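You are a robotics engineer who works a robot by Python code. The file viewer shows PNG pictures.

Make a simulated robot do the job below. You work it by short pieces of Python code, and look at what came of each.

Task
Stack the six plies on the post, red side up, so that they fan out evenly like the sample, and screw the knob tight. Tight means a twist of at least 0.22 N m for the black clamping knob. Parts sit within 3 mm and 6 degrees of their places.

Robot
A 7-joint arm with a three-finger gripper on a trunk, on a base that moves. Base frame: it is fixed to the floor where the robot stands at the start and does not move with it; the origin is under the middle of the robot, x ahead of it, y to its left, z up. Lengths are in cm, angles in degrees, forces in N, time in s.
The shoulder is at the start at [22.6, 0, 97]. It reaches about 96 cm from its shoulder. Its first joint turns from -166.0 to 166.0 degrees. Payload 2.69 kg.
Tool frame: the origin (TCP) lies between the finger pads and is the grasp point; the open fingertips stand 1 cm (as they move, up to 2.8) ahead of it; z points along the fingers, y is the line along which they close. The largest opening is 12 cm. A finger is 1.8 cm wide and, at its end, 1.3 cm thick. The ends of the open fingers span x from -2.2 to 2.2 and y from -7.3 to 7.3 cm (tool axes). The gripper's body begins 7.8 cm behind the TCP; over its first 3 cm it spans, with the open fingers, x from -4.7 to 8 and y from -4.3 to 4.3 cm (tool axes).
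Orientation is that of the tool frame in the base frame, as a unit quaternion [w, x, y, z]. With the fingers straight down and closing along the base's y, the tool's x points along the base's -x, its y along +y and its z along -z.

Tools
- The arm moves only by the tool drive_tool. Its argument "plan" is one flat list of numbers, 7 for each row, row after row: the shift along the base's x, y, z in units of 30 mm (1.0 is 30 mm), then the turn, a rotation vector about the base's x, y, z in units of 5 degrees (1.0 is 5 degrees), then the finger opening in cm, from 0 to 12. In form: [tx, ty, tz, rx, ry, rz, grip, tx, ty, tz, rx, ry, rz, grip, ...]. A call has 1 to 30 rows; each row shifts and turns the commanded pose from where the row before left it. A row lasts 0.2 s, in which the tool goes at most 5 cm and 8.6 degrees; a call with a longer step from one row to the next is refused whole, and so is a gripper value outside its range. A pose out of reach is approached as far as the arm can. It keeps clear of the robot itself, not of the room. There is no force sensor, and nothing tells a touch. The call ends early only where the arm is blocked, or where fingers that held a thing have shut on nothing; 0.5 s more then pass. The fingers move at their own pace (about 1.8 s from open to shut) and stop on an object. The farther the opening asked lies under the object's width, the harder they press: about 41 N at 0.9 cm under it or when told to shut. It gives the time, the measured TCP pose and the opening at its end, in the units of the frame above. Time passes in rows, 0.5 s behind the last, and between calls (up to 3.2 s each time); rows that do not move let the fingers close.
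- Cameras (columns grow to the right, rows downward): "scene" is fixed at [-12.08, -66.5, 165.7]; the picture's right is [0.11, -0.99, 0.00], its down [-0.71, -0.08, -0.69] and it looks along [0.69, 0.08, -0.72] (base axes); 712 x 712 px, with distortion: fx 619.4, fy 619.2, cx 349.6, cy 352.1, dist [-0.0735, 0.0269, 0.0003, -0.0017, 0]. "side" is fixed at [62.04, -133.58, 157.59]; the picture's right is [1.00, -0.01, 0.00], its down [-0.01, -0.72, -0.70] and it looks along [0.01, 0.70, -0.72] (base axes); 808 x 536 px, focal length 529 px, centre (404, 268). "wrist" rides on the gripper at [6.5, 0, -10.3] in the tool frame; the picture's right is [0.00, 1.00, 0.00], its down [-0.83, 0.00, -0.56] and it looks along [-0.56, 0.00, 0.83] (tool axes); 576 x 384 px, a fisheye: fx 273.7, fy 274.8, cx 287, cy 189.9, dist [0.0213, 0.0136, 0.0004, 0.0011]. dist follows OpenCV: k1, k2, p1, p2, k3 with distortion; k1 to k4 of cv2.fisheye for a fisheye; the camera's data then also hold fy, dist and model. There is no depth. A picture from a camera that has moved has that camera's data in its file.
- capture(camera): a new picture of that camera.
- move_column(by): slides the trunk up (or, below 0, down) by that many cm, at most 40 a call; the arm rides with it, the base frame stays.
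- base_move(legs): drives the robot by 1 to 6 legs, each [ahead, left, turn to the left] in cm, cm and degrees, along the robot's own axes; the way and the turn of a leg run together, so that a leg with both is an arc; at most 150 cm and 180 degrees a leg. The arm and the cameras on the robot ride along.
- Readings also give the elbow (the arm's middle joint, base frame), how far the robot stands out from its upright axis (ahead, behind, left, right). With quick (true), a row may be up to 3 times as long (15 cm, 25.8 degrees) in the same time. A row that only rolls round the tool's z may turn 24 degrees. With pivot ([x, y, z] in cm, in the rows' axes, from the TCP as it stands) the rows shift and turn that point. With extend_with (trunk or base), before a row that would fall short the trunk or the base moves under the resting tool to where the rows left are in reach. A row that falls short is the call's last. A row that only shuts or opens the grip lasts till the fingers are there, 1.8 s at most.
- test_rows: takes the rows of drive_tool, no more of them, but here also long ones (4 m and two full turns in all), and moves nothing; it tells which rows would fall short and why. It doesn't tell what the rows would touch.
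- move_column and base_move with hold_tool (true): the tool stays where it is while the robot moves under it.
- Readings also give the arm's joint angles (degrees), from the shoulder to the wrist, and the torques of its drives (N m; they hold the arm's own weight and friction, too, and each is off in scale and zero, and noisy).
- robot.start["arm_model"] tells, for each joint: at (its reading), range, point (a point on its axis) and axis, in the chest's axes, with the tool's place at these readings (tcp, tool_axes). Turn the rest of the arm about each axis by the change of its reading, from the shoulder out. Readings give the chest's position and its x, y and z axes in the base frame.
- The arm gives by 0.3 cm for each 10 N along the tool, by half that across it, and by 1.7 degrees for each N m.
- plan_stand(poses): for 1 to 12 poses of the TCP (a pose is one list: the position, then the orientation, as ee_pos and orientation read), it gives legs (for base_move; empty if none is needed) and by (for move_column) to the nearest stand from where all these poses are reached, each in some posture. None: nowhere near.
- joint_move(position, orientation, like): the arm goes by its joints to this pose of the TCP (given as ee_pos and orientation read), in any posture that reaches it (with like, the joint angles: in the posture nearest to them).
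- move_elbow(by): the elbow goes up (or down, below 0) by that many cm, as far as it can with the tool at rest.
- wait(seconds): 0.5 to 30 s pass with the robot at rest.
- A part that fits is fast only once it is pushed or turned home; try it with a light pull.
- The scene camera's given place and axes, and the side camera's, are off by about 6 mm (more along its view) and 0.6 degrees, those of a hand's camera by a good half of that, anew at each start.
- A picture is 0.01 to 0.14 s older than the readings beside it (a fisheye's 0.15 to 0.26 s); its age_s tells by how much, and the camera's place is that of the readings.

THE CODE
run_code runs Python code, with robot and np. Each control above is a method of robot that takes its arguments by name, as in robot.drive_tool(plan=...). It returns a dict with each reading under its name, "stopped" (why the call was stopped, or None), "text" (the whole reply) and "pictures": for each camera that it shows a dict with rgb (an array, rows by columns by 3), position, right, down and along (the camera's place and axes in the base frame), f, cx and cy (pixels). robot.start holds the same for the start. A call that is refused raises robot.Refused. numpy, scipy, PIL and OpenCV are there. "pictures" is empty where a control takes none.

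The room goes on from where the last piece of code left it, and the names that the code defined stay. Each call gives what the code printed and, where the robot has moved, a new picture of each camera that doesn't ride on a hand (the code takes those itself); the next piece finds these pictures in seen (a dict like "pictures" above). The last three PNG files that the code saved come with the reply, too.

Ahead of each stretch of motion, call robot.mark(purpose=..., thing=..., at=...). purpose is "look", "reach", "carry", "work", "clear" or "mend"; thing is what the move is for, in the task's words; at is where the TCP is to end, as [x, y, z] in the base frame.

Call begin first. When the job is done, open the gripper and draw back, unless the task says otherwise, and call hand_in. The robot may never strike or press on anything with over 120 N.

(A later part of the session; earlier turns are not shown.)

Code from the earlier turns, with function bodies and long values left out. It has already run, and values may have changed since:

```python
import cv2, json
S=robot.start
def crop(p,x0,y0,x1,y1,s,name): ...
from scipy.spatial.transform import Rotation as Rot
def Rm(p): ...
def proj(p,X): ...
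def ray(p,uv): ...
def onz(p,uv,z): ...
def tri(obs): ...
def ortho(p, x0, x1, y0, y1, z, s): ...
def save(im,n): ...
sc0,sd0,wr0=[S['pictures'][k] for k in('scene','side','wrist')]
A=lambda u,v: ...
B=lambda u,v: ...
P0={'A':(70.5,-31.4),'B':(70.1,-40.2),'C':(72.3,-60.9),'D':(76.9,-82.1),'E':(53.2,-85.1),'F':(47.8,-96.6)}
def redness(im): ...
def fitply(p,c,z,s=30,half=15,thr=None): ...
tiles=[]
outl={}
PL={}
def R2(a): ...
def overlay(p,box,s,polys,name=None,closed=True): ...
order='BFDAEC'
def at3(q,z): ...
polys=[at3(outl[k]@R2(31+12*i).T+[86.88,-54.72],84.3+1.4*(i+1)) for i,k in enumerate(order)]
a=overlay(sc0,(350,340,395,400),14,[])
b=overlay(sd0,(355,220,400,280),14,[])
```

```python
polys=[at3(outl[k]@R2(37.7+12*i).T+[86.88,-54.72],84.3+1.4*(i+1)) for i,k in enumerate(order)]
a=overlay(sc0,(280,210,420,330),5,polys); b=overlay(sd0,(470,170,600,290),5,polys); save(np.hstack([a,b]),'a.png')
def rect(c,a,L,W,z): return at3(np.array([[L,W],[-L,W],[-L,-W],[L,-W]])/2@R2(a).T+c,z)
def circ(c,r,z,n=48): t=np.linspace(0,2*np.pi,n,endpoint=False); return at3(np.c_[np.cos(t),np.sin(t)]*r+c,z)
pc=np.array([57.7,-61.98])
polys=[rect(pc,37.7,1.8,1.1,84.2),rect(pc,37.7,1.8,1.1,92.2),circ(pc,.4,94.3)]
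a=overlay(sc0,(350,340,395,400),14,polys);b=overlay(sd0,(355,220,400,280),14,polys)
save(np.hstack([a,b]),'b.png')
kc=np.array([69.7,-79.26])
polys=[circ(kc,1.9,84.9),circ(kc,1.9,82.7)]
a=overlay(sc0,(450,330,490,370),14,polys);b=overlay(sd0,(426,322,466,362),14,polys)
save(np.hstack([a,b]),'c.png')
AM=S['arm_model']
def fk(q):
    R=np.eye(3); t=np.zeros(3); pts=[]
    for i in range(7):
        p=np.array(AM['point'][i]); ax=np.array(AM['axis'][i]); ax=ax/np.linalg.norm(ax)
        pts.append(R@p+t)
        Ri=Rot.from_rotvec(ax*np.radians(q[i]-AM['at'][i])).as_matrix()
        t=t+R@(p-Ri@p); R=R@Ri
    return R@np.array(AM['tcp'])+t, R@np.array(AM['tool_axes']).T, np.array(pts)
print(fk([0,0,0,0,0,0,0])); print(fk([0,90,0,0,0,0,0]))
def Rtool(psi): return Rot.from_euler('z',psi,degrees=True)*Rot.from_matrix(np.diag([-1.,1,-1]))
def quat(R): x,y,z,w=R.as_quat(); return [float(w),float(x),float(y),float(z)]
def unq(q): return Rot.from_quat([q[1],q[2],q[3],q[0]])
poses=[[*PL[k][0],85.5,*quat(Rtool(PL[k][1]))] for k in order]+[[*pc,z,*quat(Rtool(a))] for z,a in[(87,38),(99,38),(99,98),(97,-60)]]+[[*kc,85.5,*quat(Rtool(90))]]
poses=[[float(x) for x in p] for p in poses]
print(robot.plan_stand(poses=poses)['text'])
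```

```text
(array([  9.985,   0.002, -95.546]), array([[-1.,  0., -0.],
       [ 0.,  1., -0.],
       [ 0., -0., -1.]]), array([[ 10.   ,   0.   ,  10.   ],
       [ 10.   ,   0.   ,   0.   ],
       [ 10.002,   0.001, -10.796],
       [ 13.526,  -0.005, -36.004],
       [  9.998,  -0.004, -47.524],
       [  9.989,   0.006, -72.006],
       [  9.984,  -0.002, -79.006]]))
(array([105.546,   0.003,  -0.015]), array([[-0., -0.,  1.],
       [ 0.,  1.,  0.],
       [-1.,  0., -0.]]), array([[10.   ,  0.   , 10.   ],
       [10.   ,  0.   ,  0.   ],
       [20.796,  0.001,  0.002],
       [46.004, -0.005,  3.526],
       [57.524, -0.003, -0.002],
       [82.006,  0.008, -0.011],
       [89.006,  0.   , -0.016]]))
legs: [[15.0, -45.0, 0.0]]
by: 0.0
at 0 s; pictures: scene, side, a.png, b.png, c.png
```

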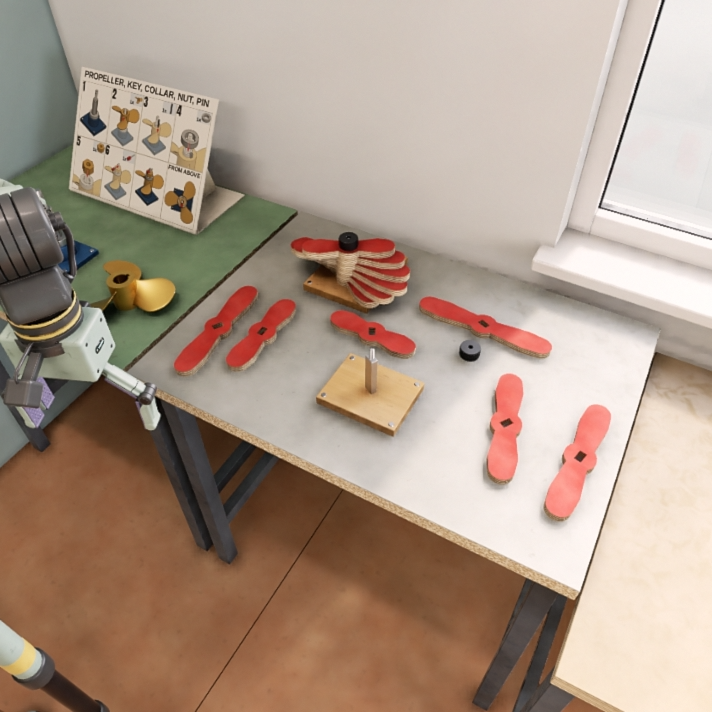

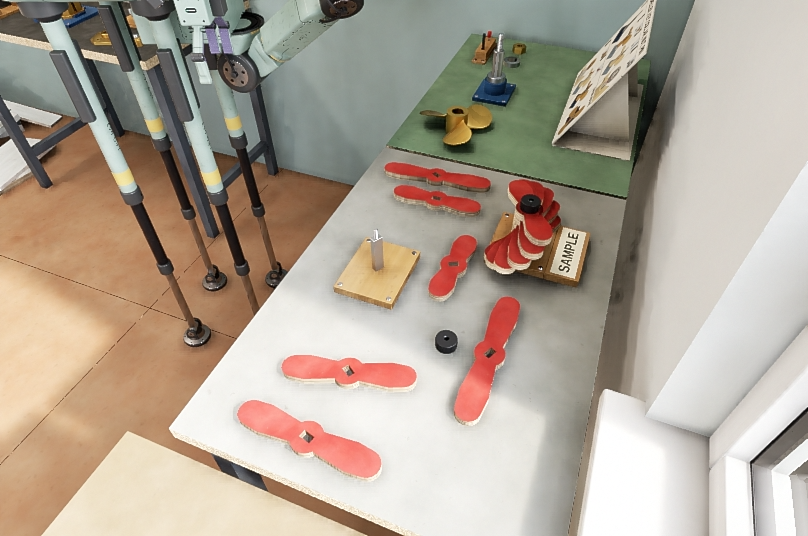

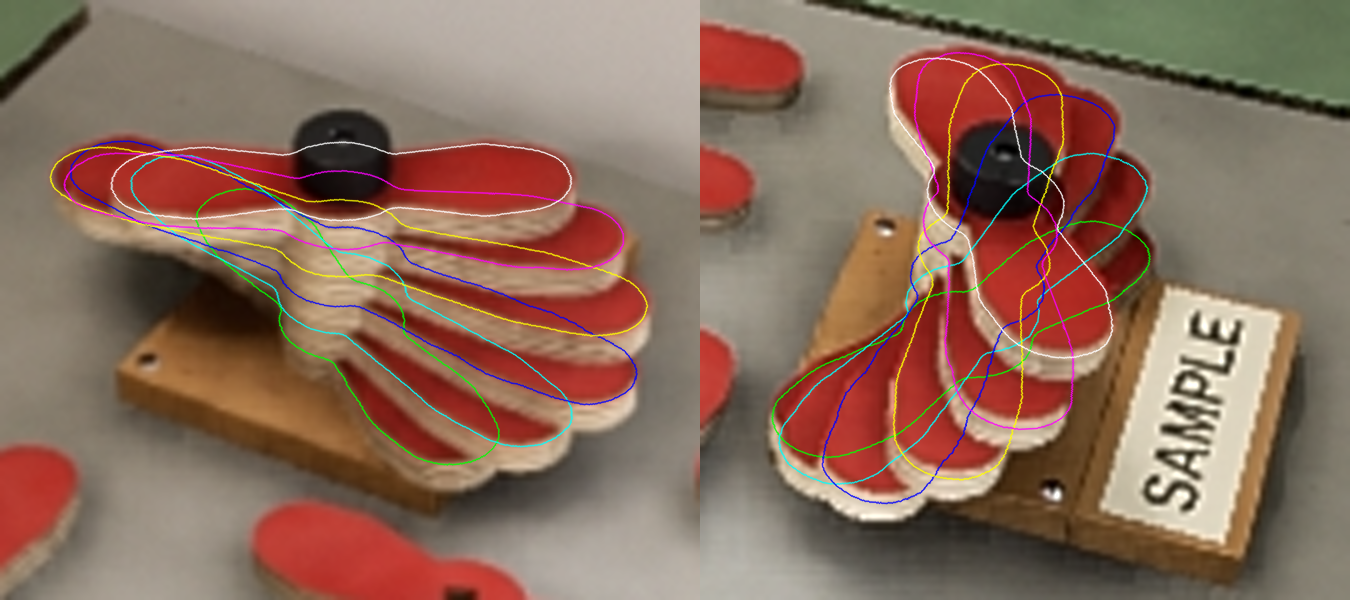

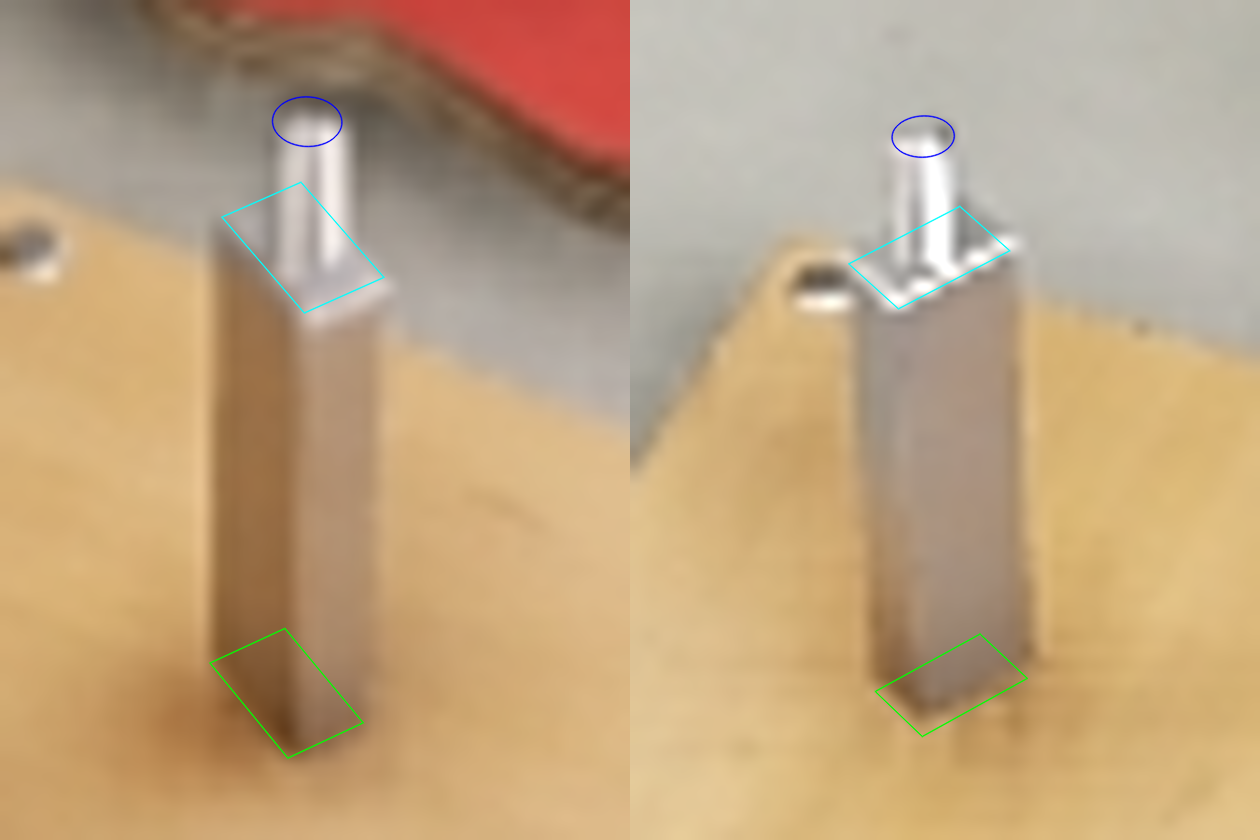

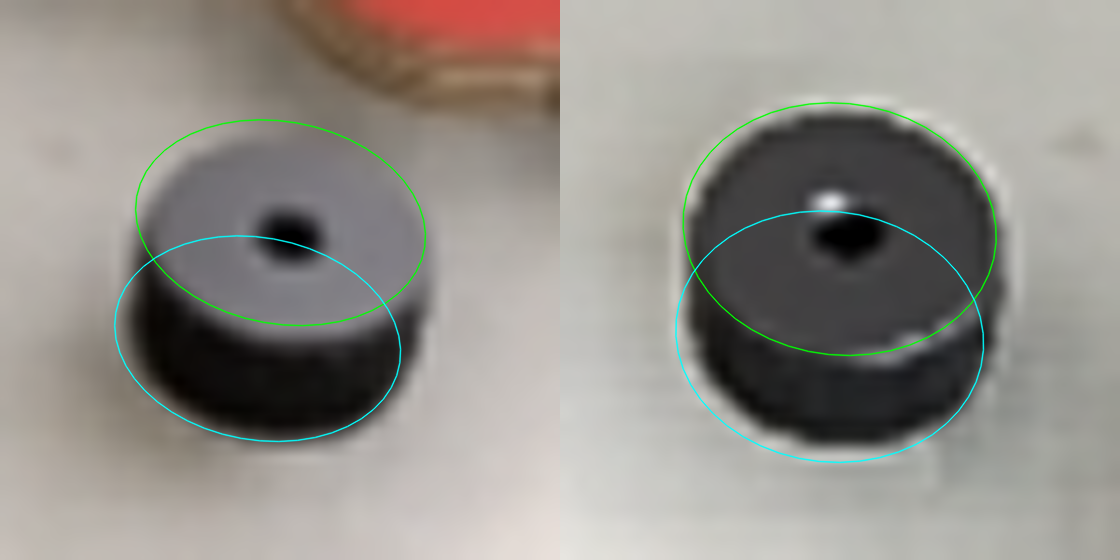

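```python
wt=dict(wr0); wt.update(position=np.array([6.5,0,-10.3]),right=np.array([0,1.,0]),down=np.array([-.8317,0,-.5552]),along=np.array([-.5552,0,.8317]))
polys=[np.array([[.9,-6,1],[-.9,-6,1],[-.9,-6,-2.8],[.9,-6,-2.8]]),np.array([[2.2,6,1],[.4,6,1],[.4,6,-2.8],[2.2,6,-2.8]]),np.array([[-2.2,6,1],[-.4,6,1],[-.4,6,-2.8],[-2.2,6,-2.8]])]
a=overlay(wt,(70,130,190,300),6,polys);b=overlay(wt,(385,130,505,300),6,polys); save(np.hstack([a,b]),'a.png')
for uv in [(196,338),(213,283),(277,280)]: print(onz(sd0,np.array(uv,float),1))
for uv in [(222,555),(490,700)]: print(onz(sc0,np.array(uv,float),0))
```

```text
[-12.816 -15.66    1.   ]
[-13.19   11.738   1.   ]
[12.301 13.103  1.   ]
[ 62.966 -21.312   0.   ]
[ 33.107 -96.01    0.   ]
at 0 s; pictures: a.png
```

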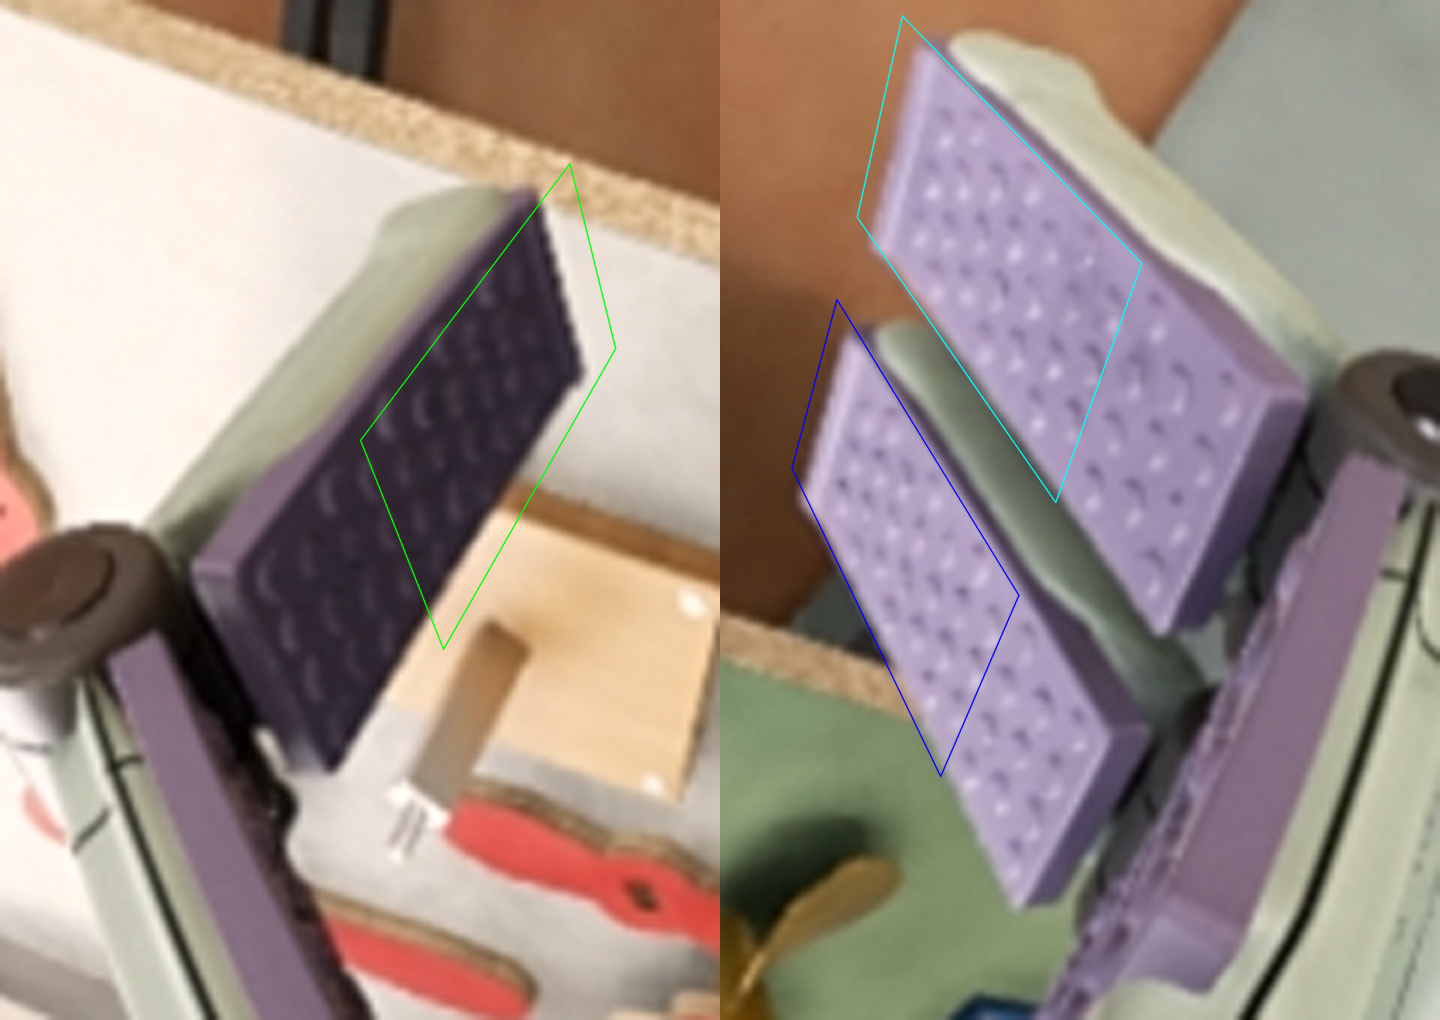

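```python
LOG=[]
def show(r):
    R=unq(r['orientation']); d=(R*Rtool(0).inv()).as_euler('zyx',degrees=True)
    print('t',r['clock'],'stop',r['stopped'],'pos',r['ee_pos'],'psi,ry,rx',np.round(d,2),'w',r['gripper_width'],'\n  q',r['joint angles'],'tau',r['joint torques'],'\n  elbow',r['elbow'],'base',r['robot x, y, heading'],'chest',r['chest position'])
    LOG.append(r)
robot.mark(purpose='reach',thing='plies',at=[28.1,-78.9,112.7])
r=robot.base_move(legs=[[2,-46,0]]); show(r); print(r['text'])
W=[]
def snap():
    p=robot.capture(camera='wrist')['pictures']['wrist']; p=dict(p); p['ee']=np.array(LOG[-1]['ee_pos']); p['R']=unq(LOG[-1]['orientation']); p['w']=LOG[-1]['gripper_width']; W.append(p)
    Ri=p['R'].inv(); print('W',len(W)-1,'cam in tool',Ri.apply(p['position']-p['ee']),Ri.apply(p['right']),Ri.apply(p['along']))
    return p
p=dict(wr0); p['ee']=np.array(S['ee_pos']); p['R']=unq(S['orientation']); p['w']=12.02; W.append(p)
p=snap(); crop(p,0,0,576,384,2,'a.png')
```

```text
t 3.9 stop None pos [28.84, -78.29, 112.41] psi,ry,rx [0.8  0.   0.11] w 12.02 
  q [17.8, 123.0, 50.0, 101.0, 45.2, 115.2, 38.4] tau [-0.07, 11.54, -7.24, -5.47, -0.06, 0.1, -0.03] 
  elbow [51.72, -56.45, 118.47] base [2.22, -45.47, 0.7] chest [14.82, -45.39, 97.02]
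clock: 3.9
ee_pos: [28.84, -78.29, 112.41]
orientation: [0.0, -0.007, 1.0, 0.001]
gripper_width: 12.02
joint angles: [17.8, 123.0, 50.0, 101.0, 45.2, 115.2, 38.4]
joint torques: [-0.07, 11.54, -7.24, -5.47, -0.06, 0.1, -0.03]
elbow: [51.72, -56.45, 118.47]
trunk travel left (down, up): [-54.7, 6.6]
robot x, y, heading: [2.22, -45.47, 0.7]
stands out: [56.8, 30.6, 30.6, 41.2]
chest position: [14.82, -45.39, 97.02]
chest axes: [[0.9999, 0.0115, -0.0002], [-0.0115, 0.9999, 0.0006], [0.0003, -0.0006, 1.0]]
W 1 cam in tool [  6.407   0.241 -10.47 ] [0.001 1.    0.001] [-0.554  0.     0.833]
at 4 s; pictures: scene, side, a.png
```

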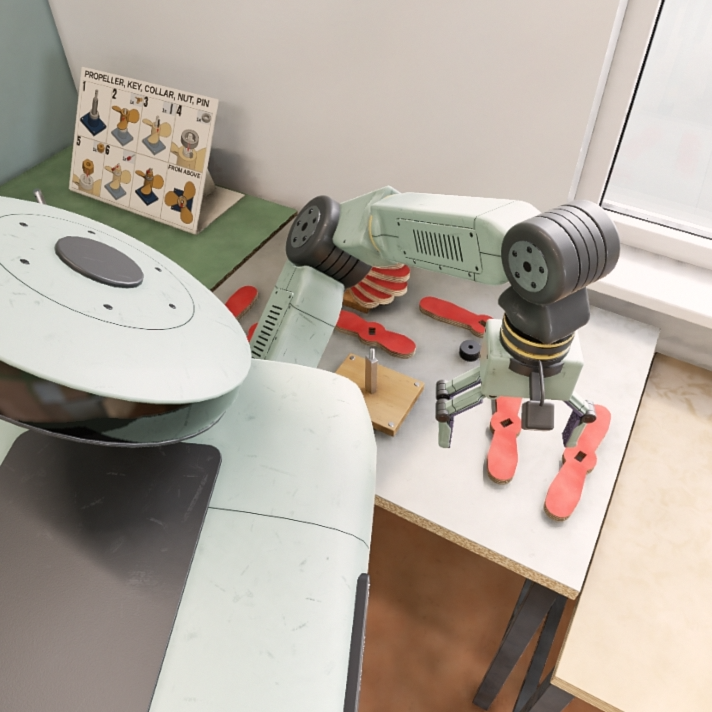

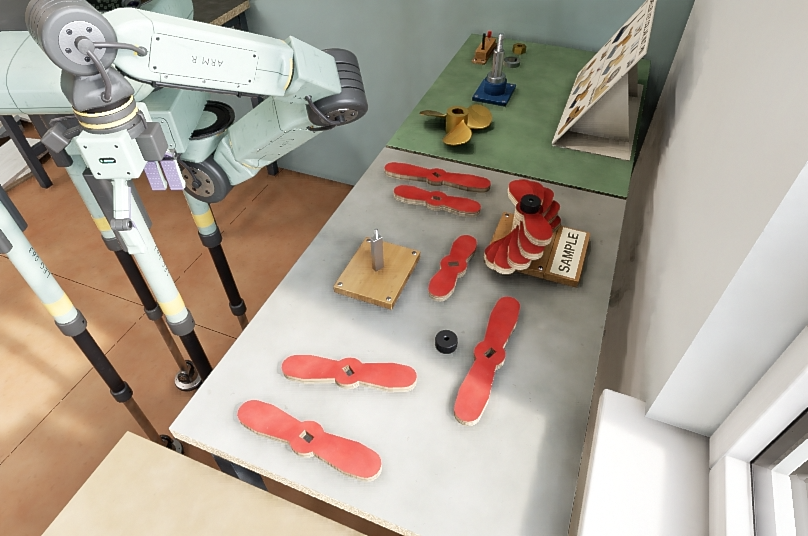

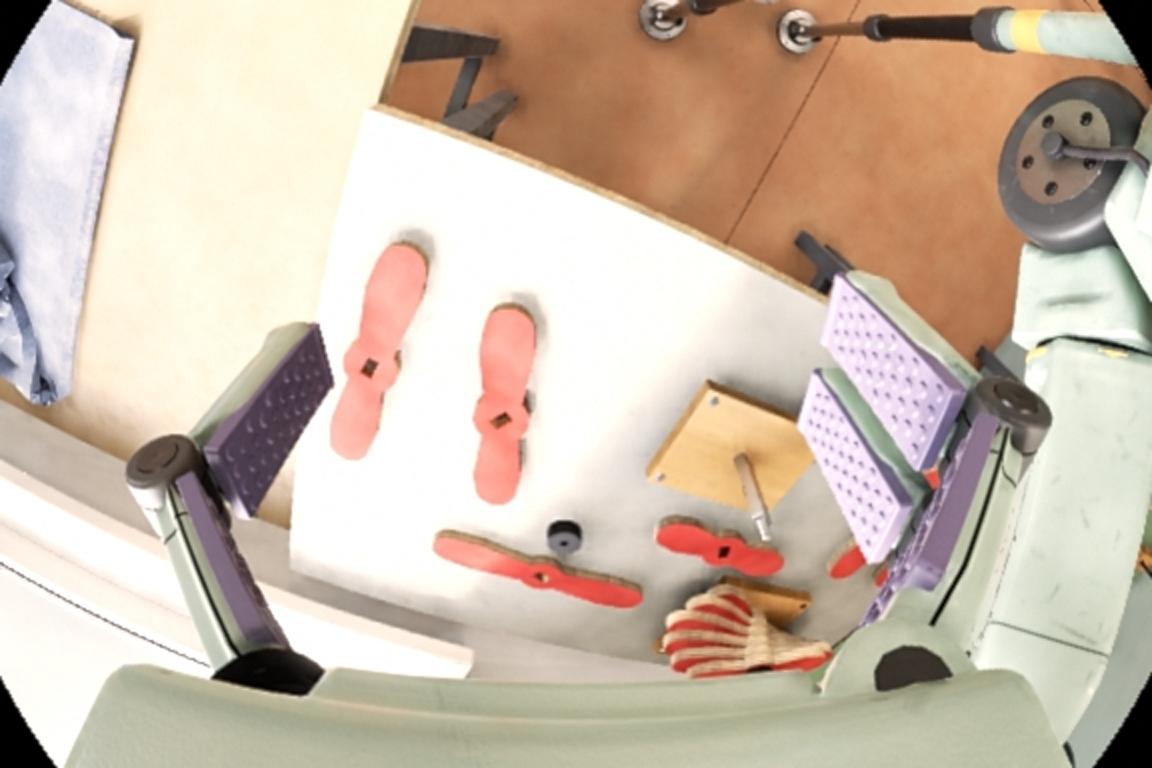

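```python
from scipy.interpolate import PchipInterpolator
CMD={'p':np.array([28.8,-78.2,112.5]),'R':Rtool(0.72),'g':12.0}
def plan_path(wps,v=3.6,wv=7.5,nmin=2,round_=0):
    # wps: list of (pos, R or psi, grip); smooth path through them from CMD
    P=[CMD['p']]; Rs=[CMD['R']]; G=[CMD['g']]
    for p,R,g in wps:
        P.append(np.array(p,float)); Rs.append(Rs[-1] if R is None else (R if isinstance(R,Rot) else Rtool(R))); G.append(G[-1] if g is None else g)
    P=np.array(P); E=np.array([(R*Rtool(0).inv()).as_euler('zyx',degrees=True) for R in Rs]); E[:,0]=np.degrees(np.unwrap(np.radians(E[:,0])))
    d=np.maximum(np.linalg.norm(np.diff(P,axis=0),axis=1)/v,np.linalg.norm(np.diff(E,axis=0),axis=1)/wv)+1e-6
    s=np.r_[0,np.cumsum(d)]; f=PchipInterpolator(s,np.c_[P,E,G])
    ss=np.linspace(0,s[-1],600); Y=f(ss)
    L=np.r_[0,np.cumsum(np.maximum(np.linalg.norm(np.diff(Y[:,:3],axis=0),axis=1)/v,np.linalg.norm(np.diff(Y[:,3:6],axis=0),axis=1)/wv)+1e-12)]
    n=nmin
    while True:
        k=np.arange(n); w=np.minimum(1,np.minimum(k+.7,n-k-.3)/2.2)
        if w.sum()>=L[-1]: break
        n+=1
    Y=f(np.interp(np.r_[0,np.cumsum(w)]/w.sum()*L[-1],L,ss))
    rows=[]
    for a,b in zip(Y[:-1],Y[1:]):
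        dr=(Rot.from_euler('zyx',b[3:6],degrees=True)*Rot.from_euler('zyx',a[3:6],degrees=True).inv()).as_rotvec(degrees=True)
        rows.append([*((b[:3]-a[:3])/3),*(dr/5),float(np.clip(b[6],0,12))])
    return np.array(rows),(P[-1],Rs[-1],G[-1])
def go(wps,test=False,grip=None,**kw):
    rows,end=plan_path(wps,**kw)
    if grip is not None: rows[:,6]=grip; end=(end[0],end[1],grip)
    fl=[float(x) for x in rows.ravel()]
    if test: print(len(rows),'rows',robot.test_rows(plan=fl)['text']); return
    r=robot.drive_tool(plan=fl); CMD.update(p=end[0],R=end[1],g=end[2]); r['cmd']=dict(CMD); show(r)
    print('  cmd',CMD['p'],(CMD['R']*Rtool(0).inv()).as_euler('zyx',degrees=True),len(rows),'rows',list(r['pictures']))
    return r
go([([52,-59,103],-10,7.2),([70.1,-40.1,92],-21.3,7.2)],test=True)
robot.mark(purpose='reach',thing='first ply',at=[70.1,-40.1,85.5])
r=go([([52,-59,103],-10,7.2)],grip=7.2); print(r['text'])
p=snap(); crop(p,0,0,576,384,2,'a.png')
```

```text
19 rows every row is in reach
t 6.7 stop None pos [51.98, -58.95, 103.11] psi,ry,rx [-9.76  0.   -0.  ] w 7.16 
  q [-38.6, 109.4, 49.3, 119.3, 50.5, 111.8, 94.6] tau [0.59, 12.81, -7.73, -4.89, 0.11, 0.11, -0.1] 
  elbow [52.09, -26.44, 110.91] base [2.22, -45.43, 0.7] chest [14.9, -45.28, 97.0]
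  cmd [ 52. -59. 103.] [-10.   0.  -0.] 11 rows []
clock: 6.7
ee_pos: [51.98, -58.95, 103.11]
orientation: [0.0, 0.085, 0.996, 0.0]
gripper_width: 7.16
joint angles: [-38.6, 109.4, 49.3, 119.3, 50.5, 111.8, 94.6]
joint torques: [0.59, 12.81, -7.73, -4.89, 0.11, 0.11, -0.1]
elbow: [52.09, -26.44, 110.91]
joints allow a turn about the tool's z of: [80.0, -280.0]
trunk travel left (down, up): [-54.7, 6.6]
robot x, y, heading: [2.22, -45.43, 0.7]
stands out: [57.9, 30.6, 30.6, 30.6]
chest position: [14.9, -45.28, 97.0]
chest axes: [[0.9999, 0.0115, 0.0], [-0.0115, 0.9999, 0.0], [0.0, 0.0, 1.0]]
W 2 cam in tool [  6.517   0.016 -10.26 ] [0.004 1.    0.002] [-0.556  0.001  0.831]
at 7 s; pictures: scene, side, a.png
```

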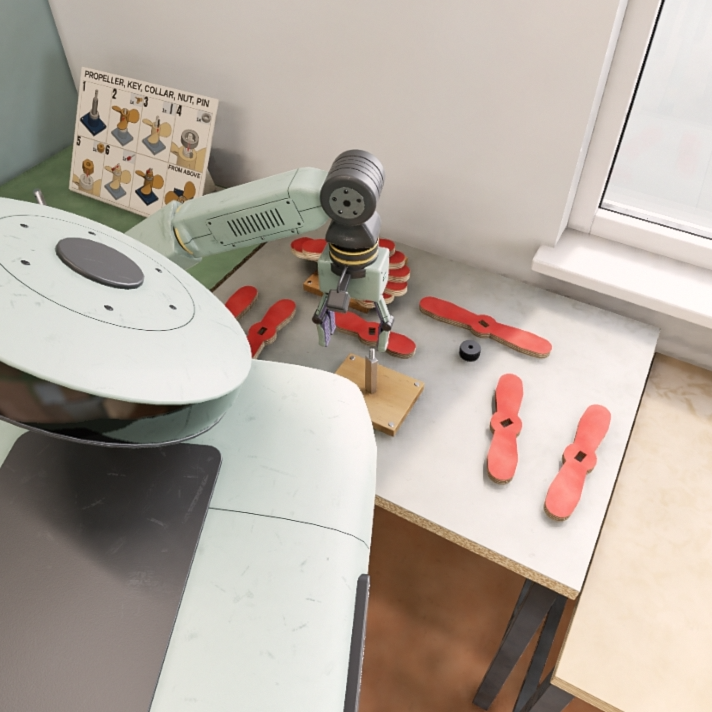

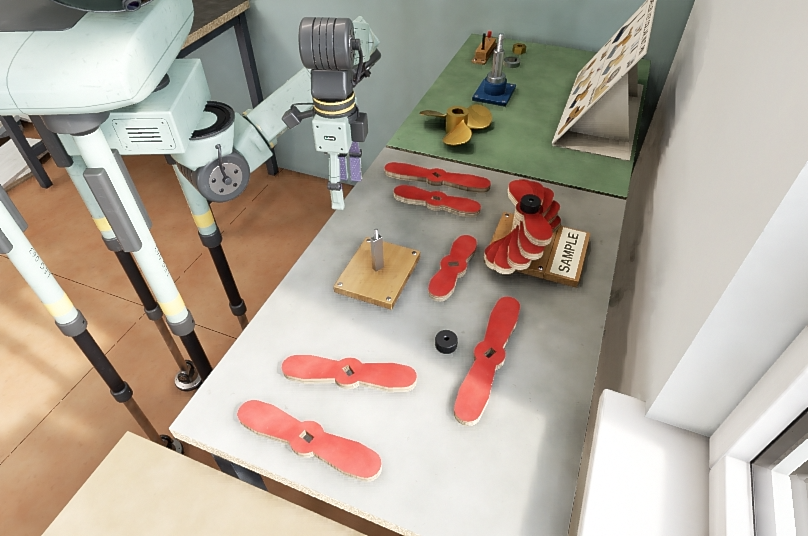

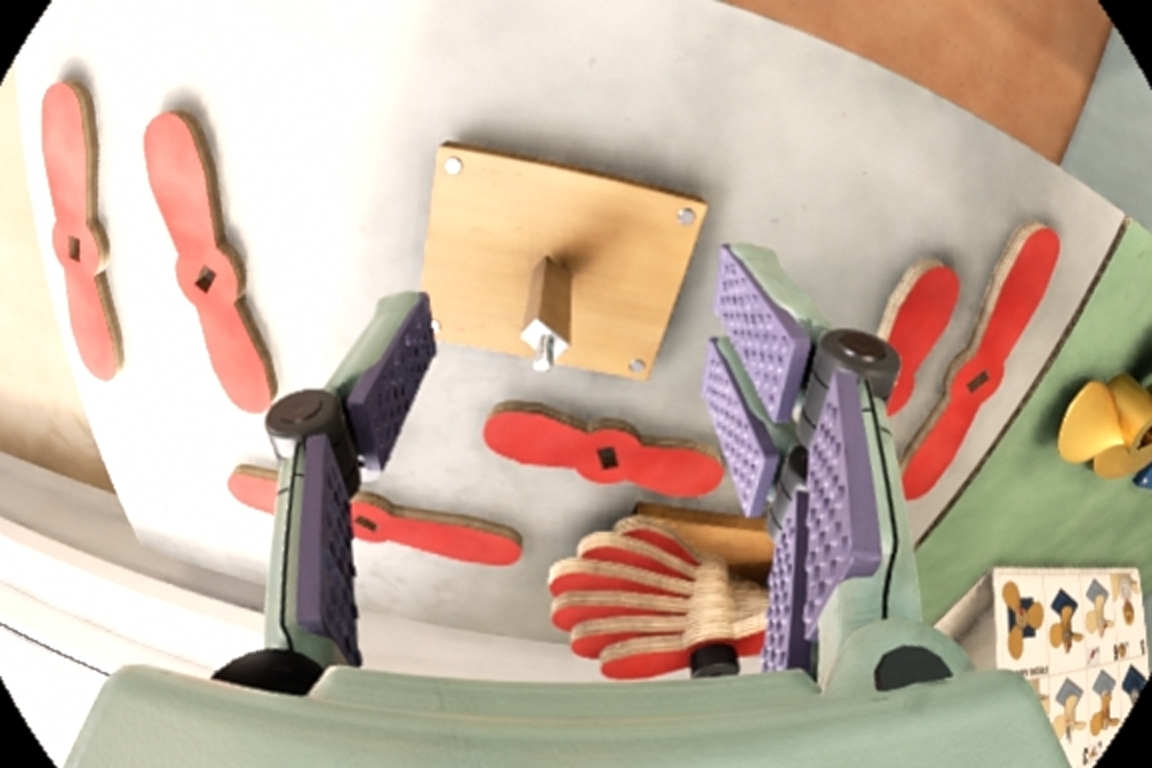

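```python
FIX=[(len(LOG)-1,seen)]
W[2]['cmd']=dict(CMD)
r=go([([70.1,-40.3,91.5],-21.3,7.2)])
p=snap(); p['cmd']=dict(CMD); crop(p,0,0,576,384,2,'a.png')
crop(W[2],200,55,370,200,7,'b.png')
```

```text
t 9.2 stop None pos [70.2, -40.06, 91.48] psi,ry,rx [-21.43   0.09   0.13] w 7.16 
  q [-60.5, 102.4, 72.1, 105.8, 72.7, 103.4, 152.7] tau [0.2, 16.71, -10.47, -2.47, 0.11, 0.03, -0.08] 
  elbow [44.67, -16.19, 105.64] base [2.22, -45.43, 0.7] chest [14.8, -45.38, 96.89]
  cmd [ 70.1 -40.3  91.5] [-21.3   0.   -0. ] 10 rows []
W 3 cam in tool [  6.59    0.05  -10.285] [0.006 1.    0.002] [-0.556  0.002  0.831]
at 9 s; pictures: scene, side, a.png, b.png
```

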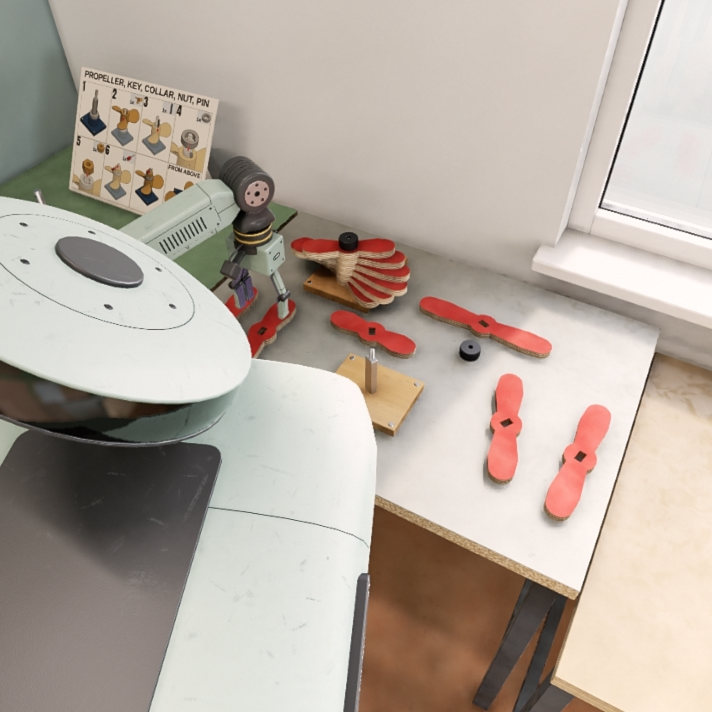

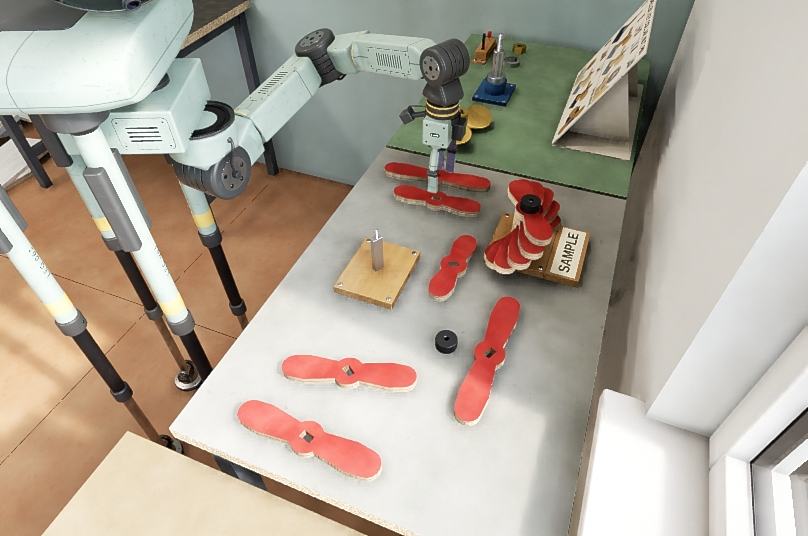

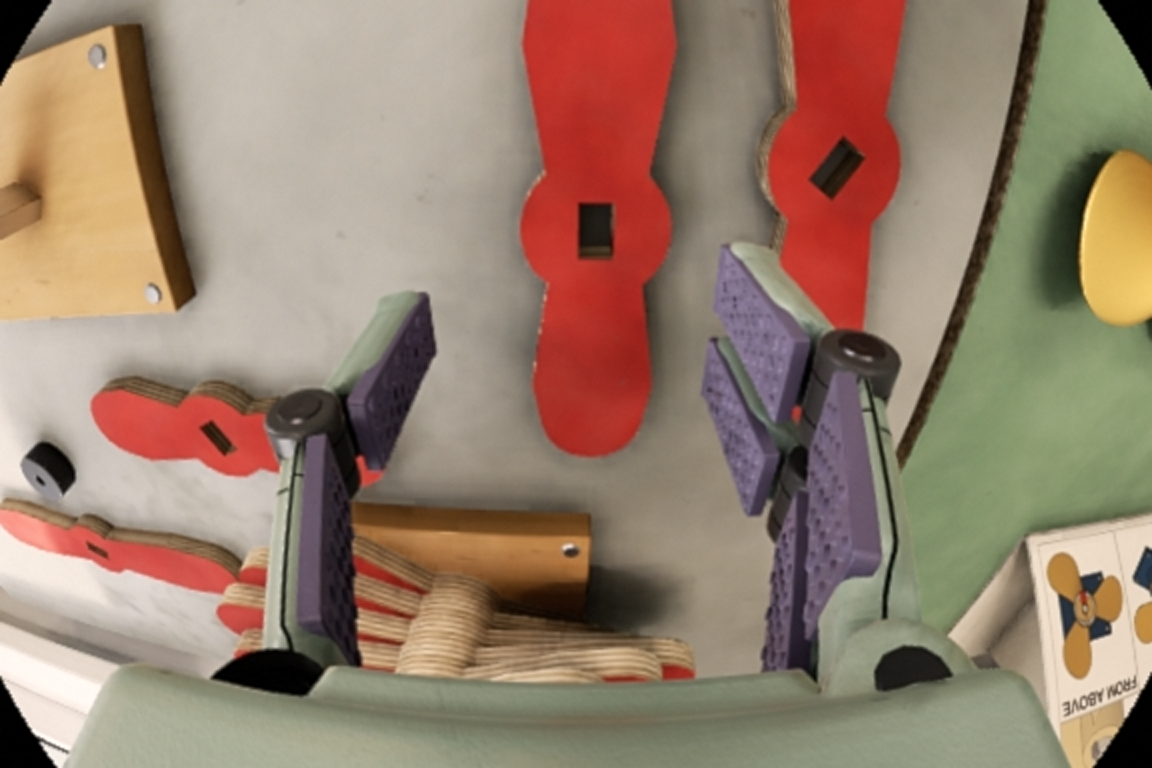

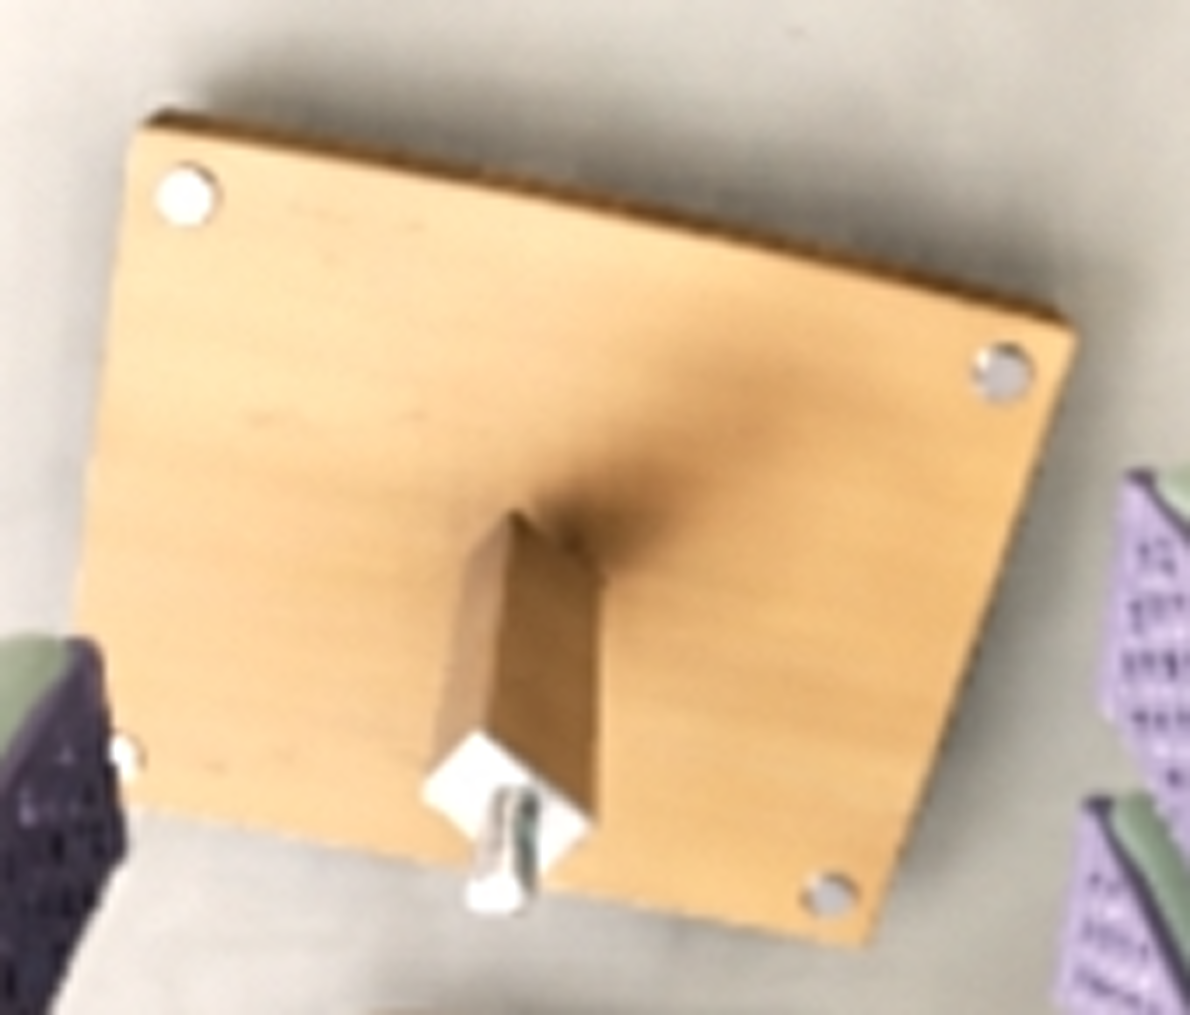

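```python
FIX.append((len(LOG)-1,seen))
def holefit(p,uv,z=84.1,s=40,half=2.0):
    c=onz(p,np.array(uv,float),z)[:2]
    for it in range(2):
        im=ortho(p,c[0]-half,c[0]+half,c[1]-half,c[1]+half,z,s).astype(float)
        r=im[...,0]-im[...,1]-(im[...,1]-im[...,2])
        yy,xx=np.mgrid[:im.shape[0],:im.shape[1]]; X=xx/s-half; Y=half-yy/s; rr=np.hypot(X,Y)
        hi=np.median(r[(rr>1.5)&(rr<1.9)]); lo=np.median(r[rr<.4])
        m=np.clip(((hi-r)/(hi-lo)-.5)*2.5+.5,0,1)*(rr<1.6)
        d=np.array([(m*X).sum(),(m*Y).sum()])/m.sum(); c=c+d
    X=X-d[0];Y=Y-d[1]; C=np.array([[(m*X*X).sum(),(m*X*Y).sum()],[(m*X*Y).sum(),(m*Y*Y).sum()]])/m.sum()
    an=np.degrees(.5*np.arctan2(2*C[0,1],C[0,0]-C[1,1]))
    return proj(p,[*c,z]),c,an,np.sqrt(12*np.linalg.eigvalsh(C)),m.sum()/s/s
H=lambda u,v:np.array([(u+.5)/2-.5,(v+.5)/2-.5])
cams={'sc':sc0,'sd':sd0,0:W[0],1:W[1],2:W[2],3:W[3]}
guess={'sc':{k:proj(sc0,[*PL[k][0],84.1]) for k in order},'sd':{k:proj(sd0,[*PL[k][0],84.1]) for k in order},
 0:{'A':H(598,558),'B':H(521,555),'C':H(353,560),'E':H(135,429),'F':H(57,392)},
 1:{'C':H(725,552),'D':H(541,577),'E':H(501,419),'F':H(369,368)},
 2:{'A':H(978,380),'C':H(607,458),'D':H(366,522),'E':H(205,279),'F':H(74,249)},
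 3:{'A':H(836,168),'B':H(595,231),'C':H(217,437),'D':H(97,549)}}
OBS=[]
for ci,g in guess.items():
    for k,uv in g.items():
        o=holefit(cams[ci],uv); print(ci,k,o[0]-uv,o[1],round(o[2],1),o[3],round(o[4],2)); OBS.append((ci,k,o[0]))
man={'sc':{'s1':A(410,739),'s2':A(734,871),'s3':A(605,1072),'s4':A(267,923),'K':(470.1,346.4),'ss':A(197,359)},
'sd':{'s1':B(377,411),'s2':B(275,595),'s3':B(79,538),'s4':B(195,360),'K':(446.1,338.3),'ss':B(748,262)},
0:{'s1':H(358,518),'s4':H(371,462),'ss':H(479,623)},
1:{'s2':H(660,477),'s3':H(714,401),'K':H(565,542),'ss':H(804,606)},
2:{'s1':H(636,365),'s3':H(453,165),'s4':H(686,216)},
3:{'s1':H(153,293),'s4':H(97,56),'K':H(42,480),'ss':H(570,551)}}
def tiles(lst,h=8,s=12,n=7):
    T=[]
    for ci,k,uv in lst:
        M=np.array([[1/s,0,uv[0]-h],[0,1/s,uv[1]-h]])
        t=cv2.warpAffine(np.ascontiguousarray(cams[ci]['rgb']),M,(2*h*s,2*h*s),flags=cv2.INTER_CUBIC|cv2.WARP_INVERSE_MAP)
        cv2.drawMarker(t,(h*s,h*s),(0,255,0),cv2.MARKER_CROSS,12,1); cv2.putText(t,f'{ci} {k}',(2,14),0,.5,(0,0,255),1); T.append(t)
    while len(T)%n: T.append(T[0]*0)
    return np.vstack([np.hstack(T[i:i+n]) for i in range(0,len(T),n)])
ML=[(ci,k,np.array(uv,float)) for ci,g in man.items() for k,uv in g.items()]
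save(tiles(ML),'a.png')
```

```text
sc B [0.402 0.408] [ 69.982 -40.23 ] -17.5 [1.148 1.877] 2.14
sc F [0.53  1.084] [ 47.55  -96.577] -36.0 [1.098 1.81 ] 1.98
sc D [1.369 0.361] [ 76.834 -82.168] 37.8 [1.187 1.83 ] 2.15
sc A [0.45  0.443] [ 70.456 -31.467] -48.9 [1.234 1.886] 2.3
sc E [0.126 0.963] [ 53.056 -85.091] -53.0 [1.105 1.803] 1.99
sc C [0.499 0.406] [ 72.25  -60.932] 4.0 [1.165 1.841] 2.13
sd B [ 0.561 -0.38 ] [ 70.215 -39.995] -18.9 [1.275 1.946] 2.44
sd F [ 0.854 -0.774] [ 47.865 -96.398] -36.4 [1.146 1.92 ] 2.18
sd D [ 0.128 -0.639] [ 76.942 -81.779] 41.2 [1.144 1.892] 2.16
sd A [ 0.739 -0.406] [ 70.748 -31.19 ] -60.5 [1.19  1.836] 2.15
sd E [ 0.508 -0.561] [ 53.333 -84.974] -54.4 [1.125 1.932] 2.16
sd C [ 0.649 -0.481] [ 72.486 -60.697] 4.9 [1.213 1.954] 2.35
0 A [-0.293  0.744] [ 69.979 -30.11 ] -41.1 [1.282 1.832] 2.31
0 B [-0.54   0.623] [ 69.513 -38.905] -19.4 [1.156 1.85 ] 2.09
0 C [ 0.518 -0.69 ] [ 71.747 -59.531] -10.4 [1.125 1.793] 1.97
0 E [-0.053  0.072] [ 52.678 -83.65 ] -53.5 [0.908 1.602] 1.42
0 F [ 0.354 -1.345] [ 47.279 -94.784] -73.3 [1.066 1.884] 1.81
1 C [-0.747 -0.091] [ 71.641 -60.178] 10.2 [1.108 1.807] 1.96
1 D [0.509 0.136] [ 76.131 -81.125] 31.5 [1.28  1.873] 2.35
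1 E [-0.238  0.575] [ 52.628 -84.312] -58.5 [0.839 1.554] 1.31
1 F [ 1.141 -0.266] [ 47.151 -95.508] -62.5 [1.015 1.565] 1.42
2 A [-0.032  0.494] [ 70.072 -30.323] -55.0 [1.213 1.89 ] 2.27
2 C [ 0.352 -0.229] [ 71.803 -59.88 ] 2.7 [1.149 1.867] 2.15
2 D [-1.956  0.095] [ 76.144 -81.292] 61.5 [1.408 2.762] 2.93
2 E [-0.24 -0.58] [ 52.804 -83.998] -55.6 [1.    1.579] 1.59
2 F [-0.068 -0.89 ] [ 47.373 -95.277] -40.3 [0.981 1.604] 1.57
3 A [ 0.646 -0.013] [ 70.228 -30.394] -53.8 [1.188 1.951] 2.33
3 B [0.46  0.188] [ 69.771 -39.045] -21.7 [1.172 1.967] 2.31
3 C [0.612 0.691] [ 72.002 -59.345] 2.9 [1.125 1.888] 2.12
3 D [0.071 0.535] [ 76.421 -80.049] 58.7 [1.253 1.881] 2.32
at 9 s; pictures: a.png
```

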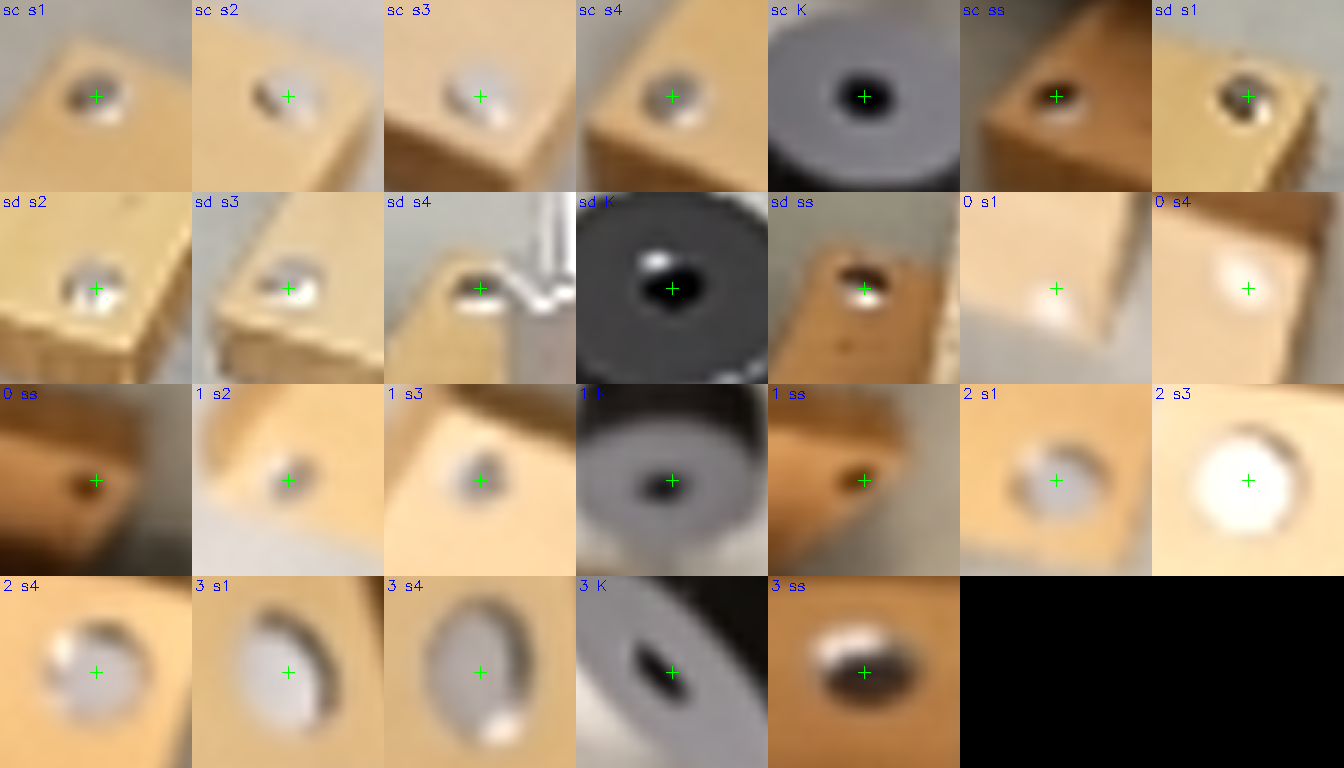

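```python
def grid(p,box,s,step=10):
    x0,y0,x1,y1=box
    c=cv2.resize(np.ascontiguousarray(p['rgb'][y0:y1,x0:x1]),None,fx=s,fy=s,interpolation=cv2.INTER_CUBIC)
    for x in range(-(-x0//step)*step,x1,step):
        u=int((x-x0+.5)*s); cv2.putText(c,str(x),(u-12,11),0,.38,(0,0,255),1)
        for y in range(-(-y0//step)*step,y1,step):
            v=int((y-y0+.5)*s); cv2.circle(c,(u,v),1,(0,255,0),-1)
    for y in range(-(-y0//step)*step,y1,step): cv2.putText(c,str(y),(0,int((y-y0+.5)*s)+4),0,.38,(0,0,255),1)
    return c
save(np.hstack([grid(W[3],(160,115,230,265),8),grid(W[3],(340,115,410,265),8)]),'a.png')
save(np.hstack([grid(FIX[0][1]['side'],(300,110,380,220),8),grid(FIX[1][1]['side'],(400,100,480,210),8)]),'b.png')
save(np.hstack([grid(FIX[0][1]['scene'],(305,240,405,360),7),grid(FIX[1][1]['scene'],(210,215,310,335),7)]),'c.png')
```

```text
at 9 s; pictures: a.png, b.png, c.png
```

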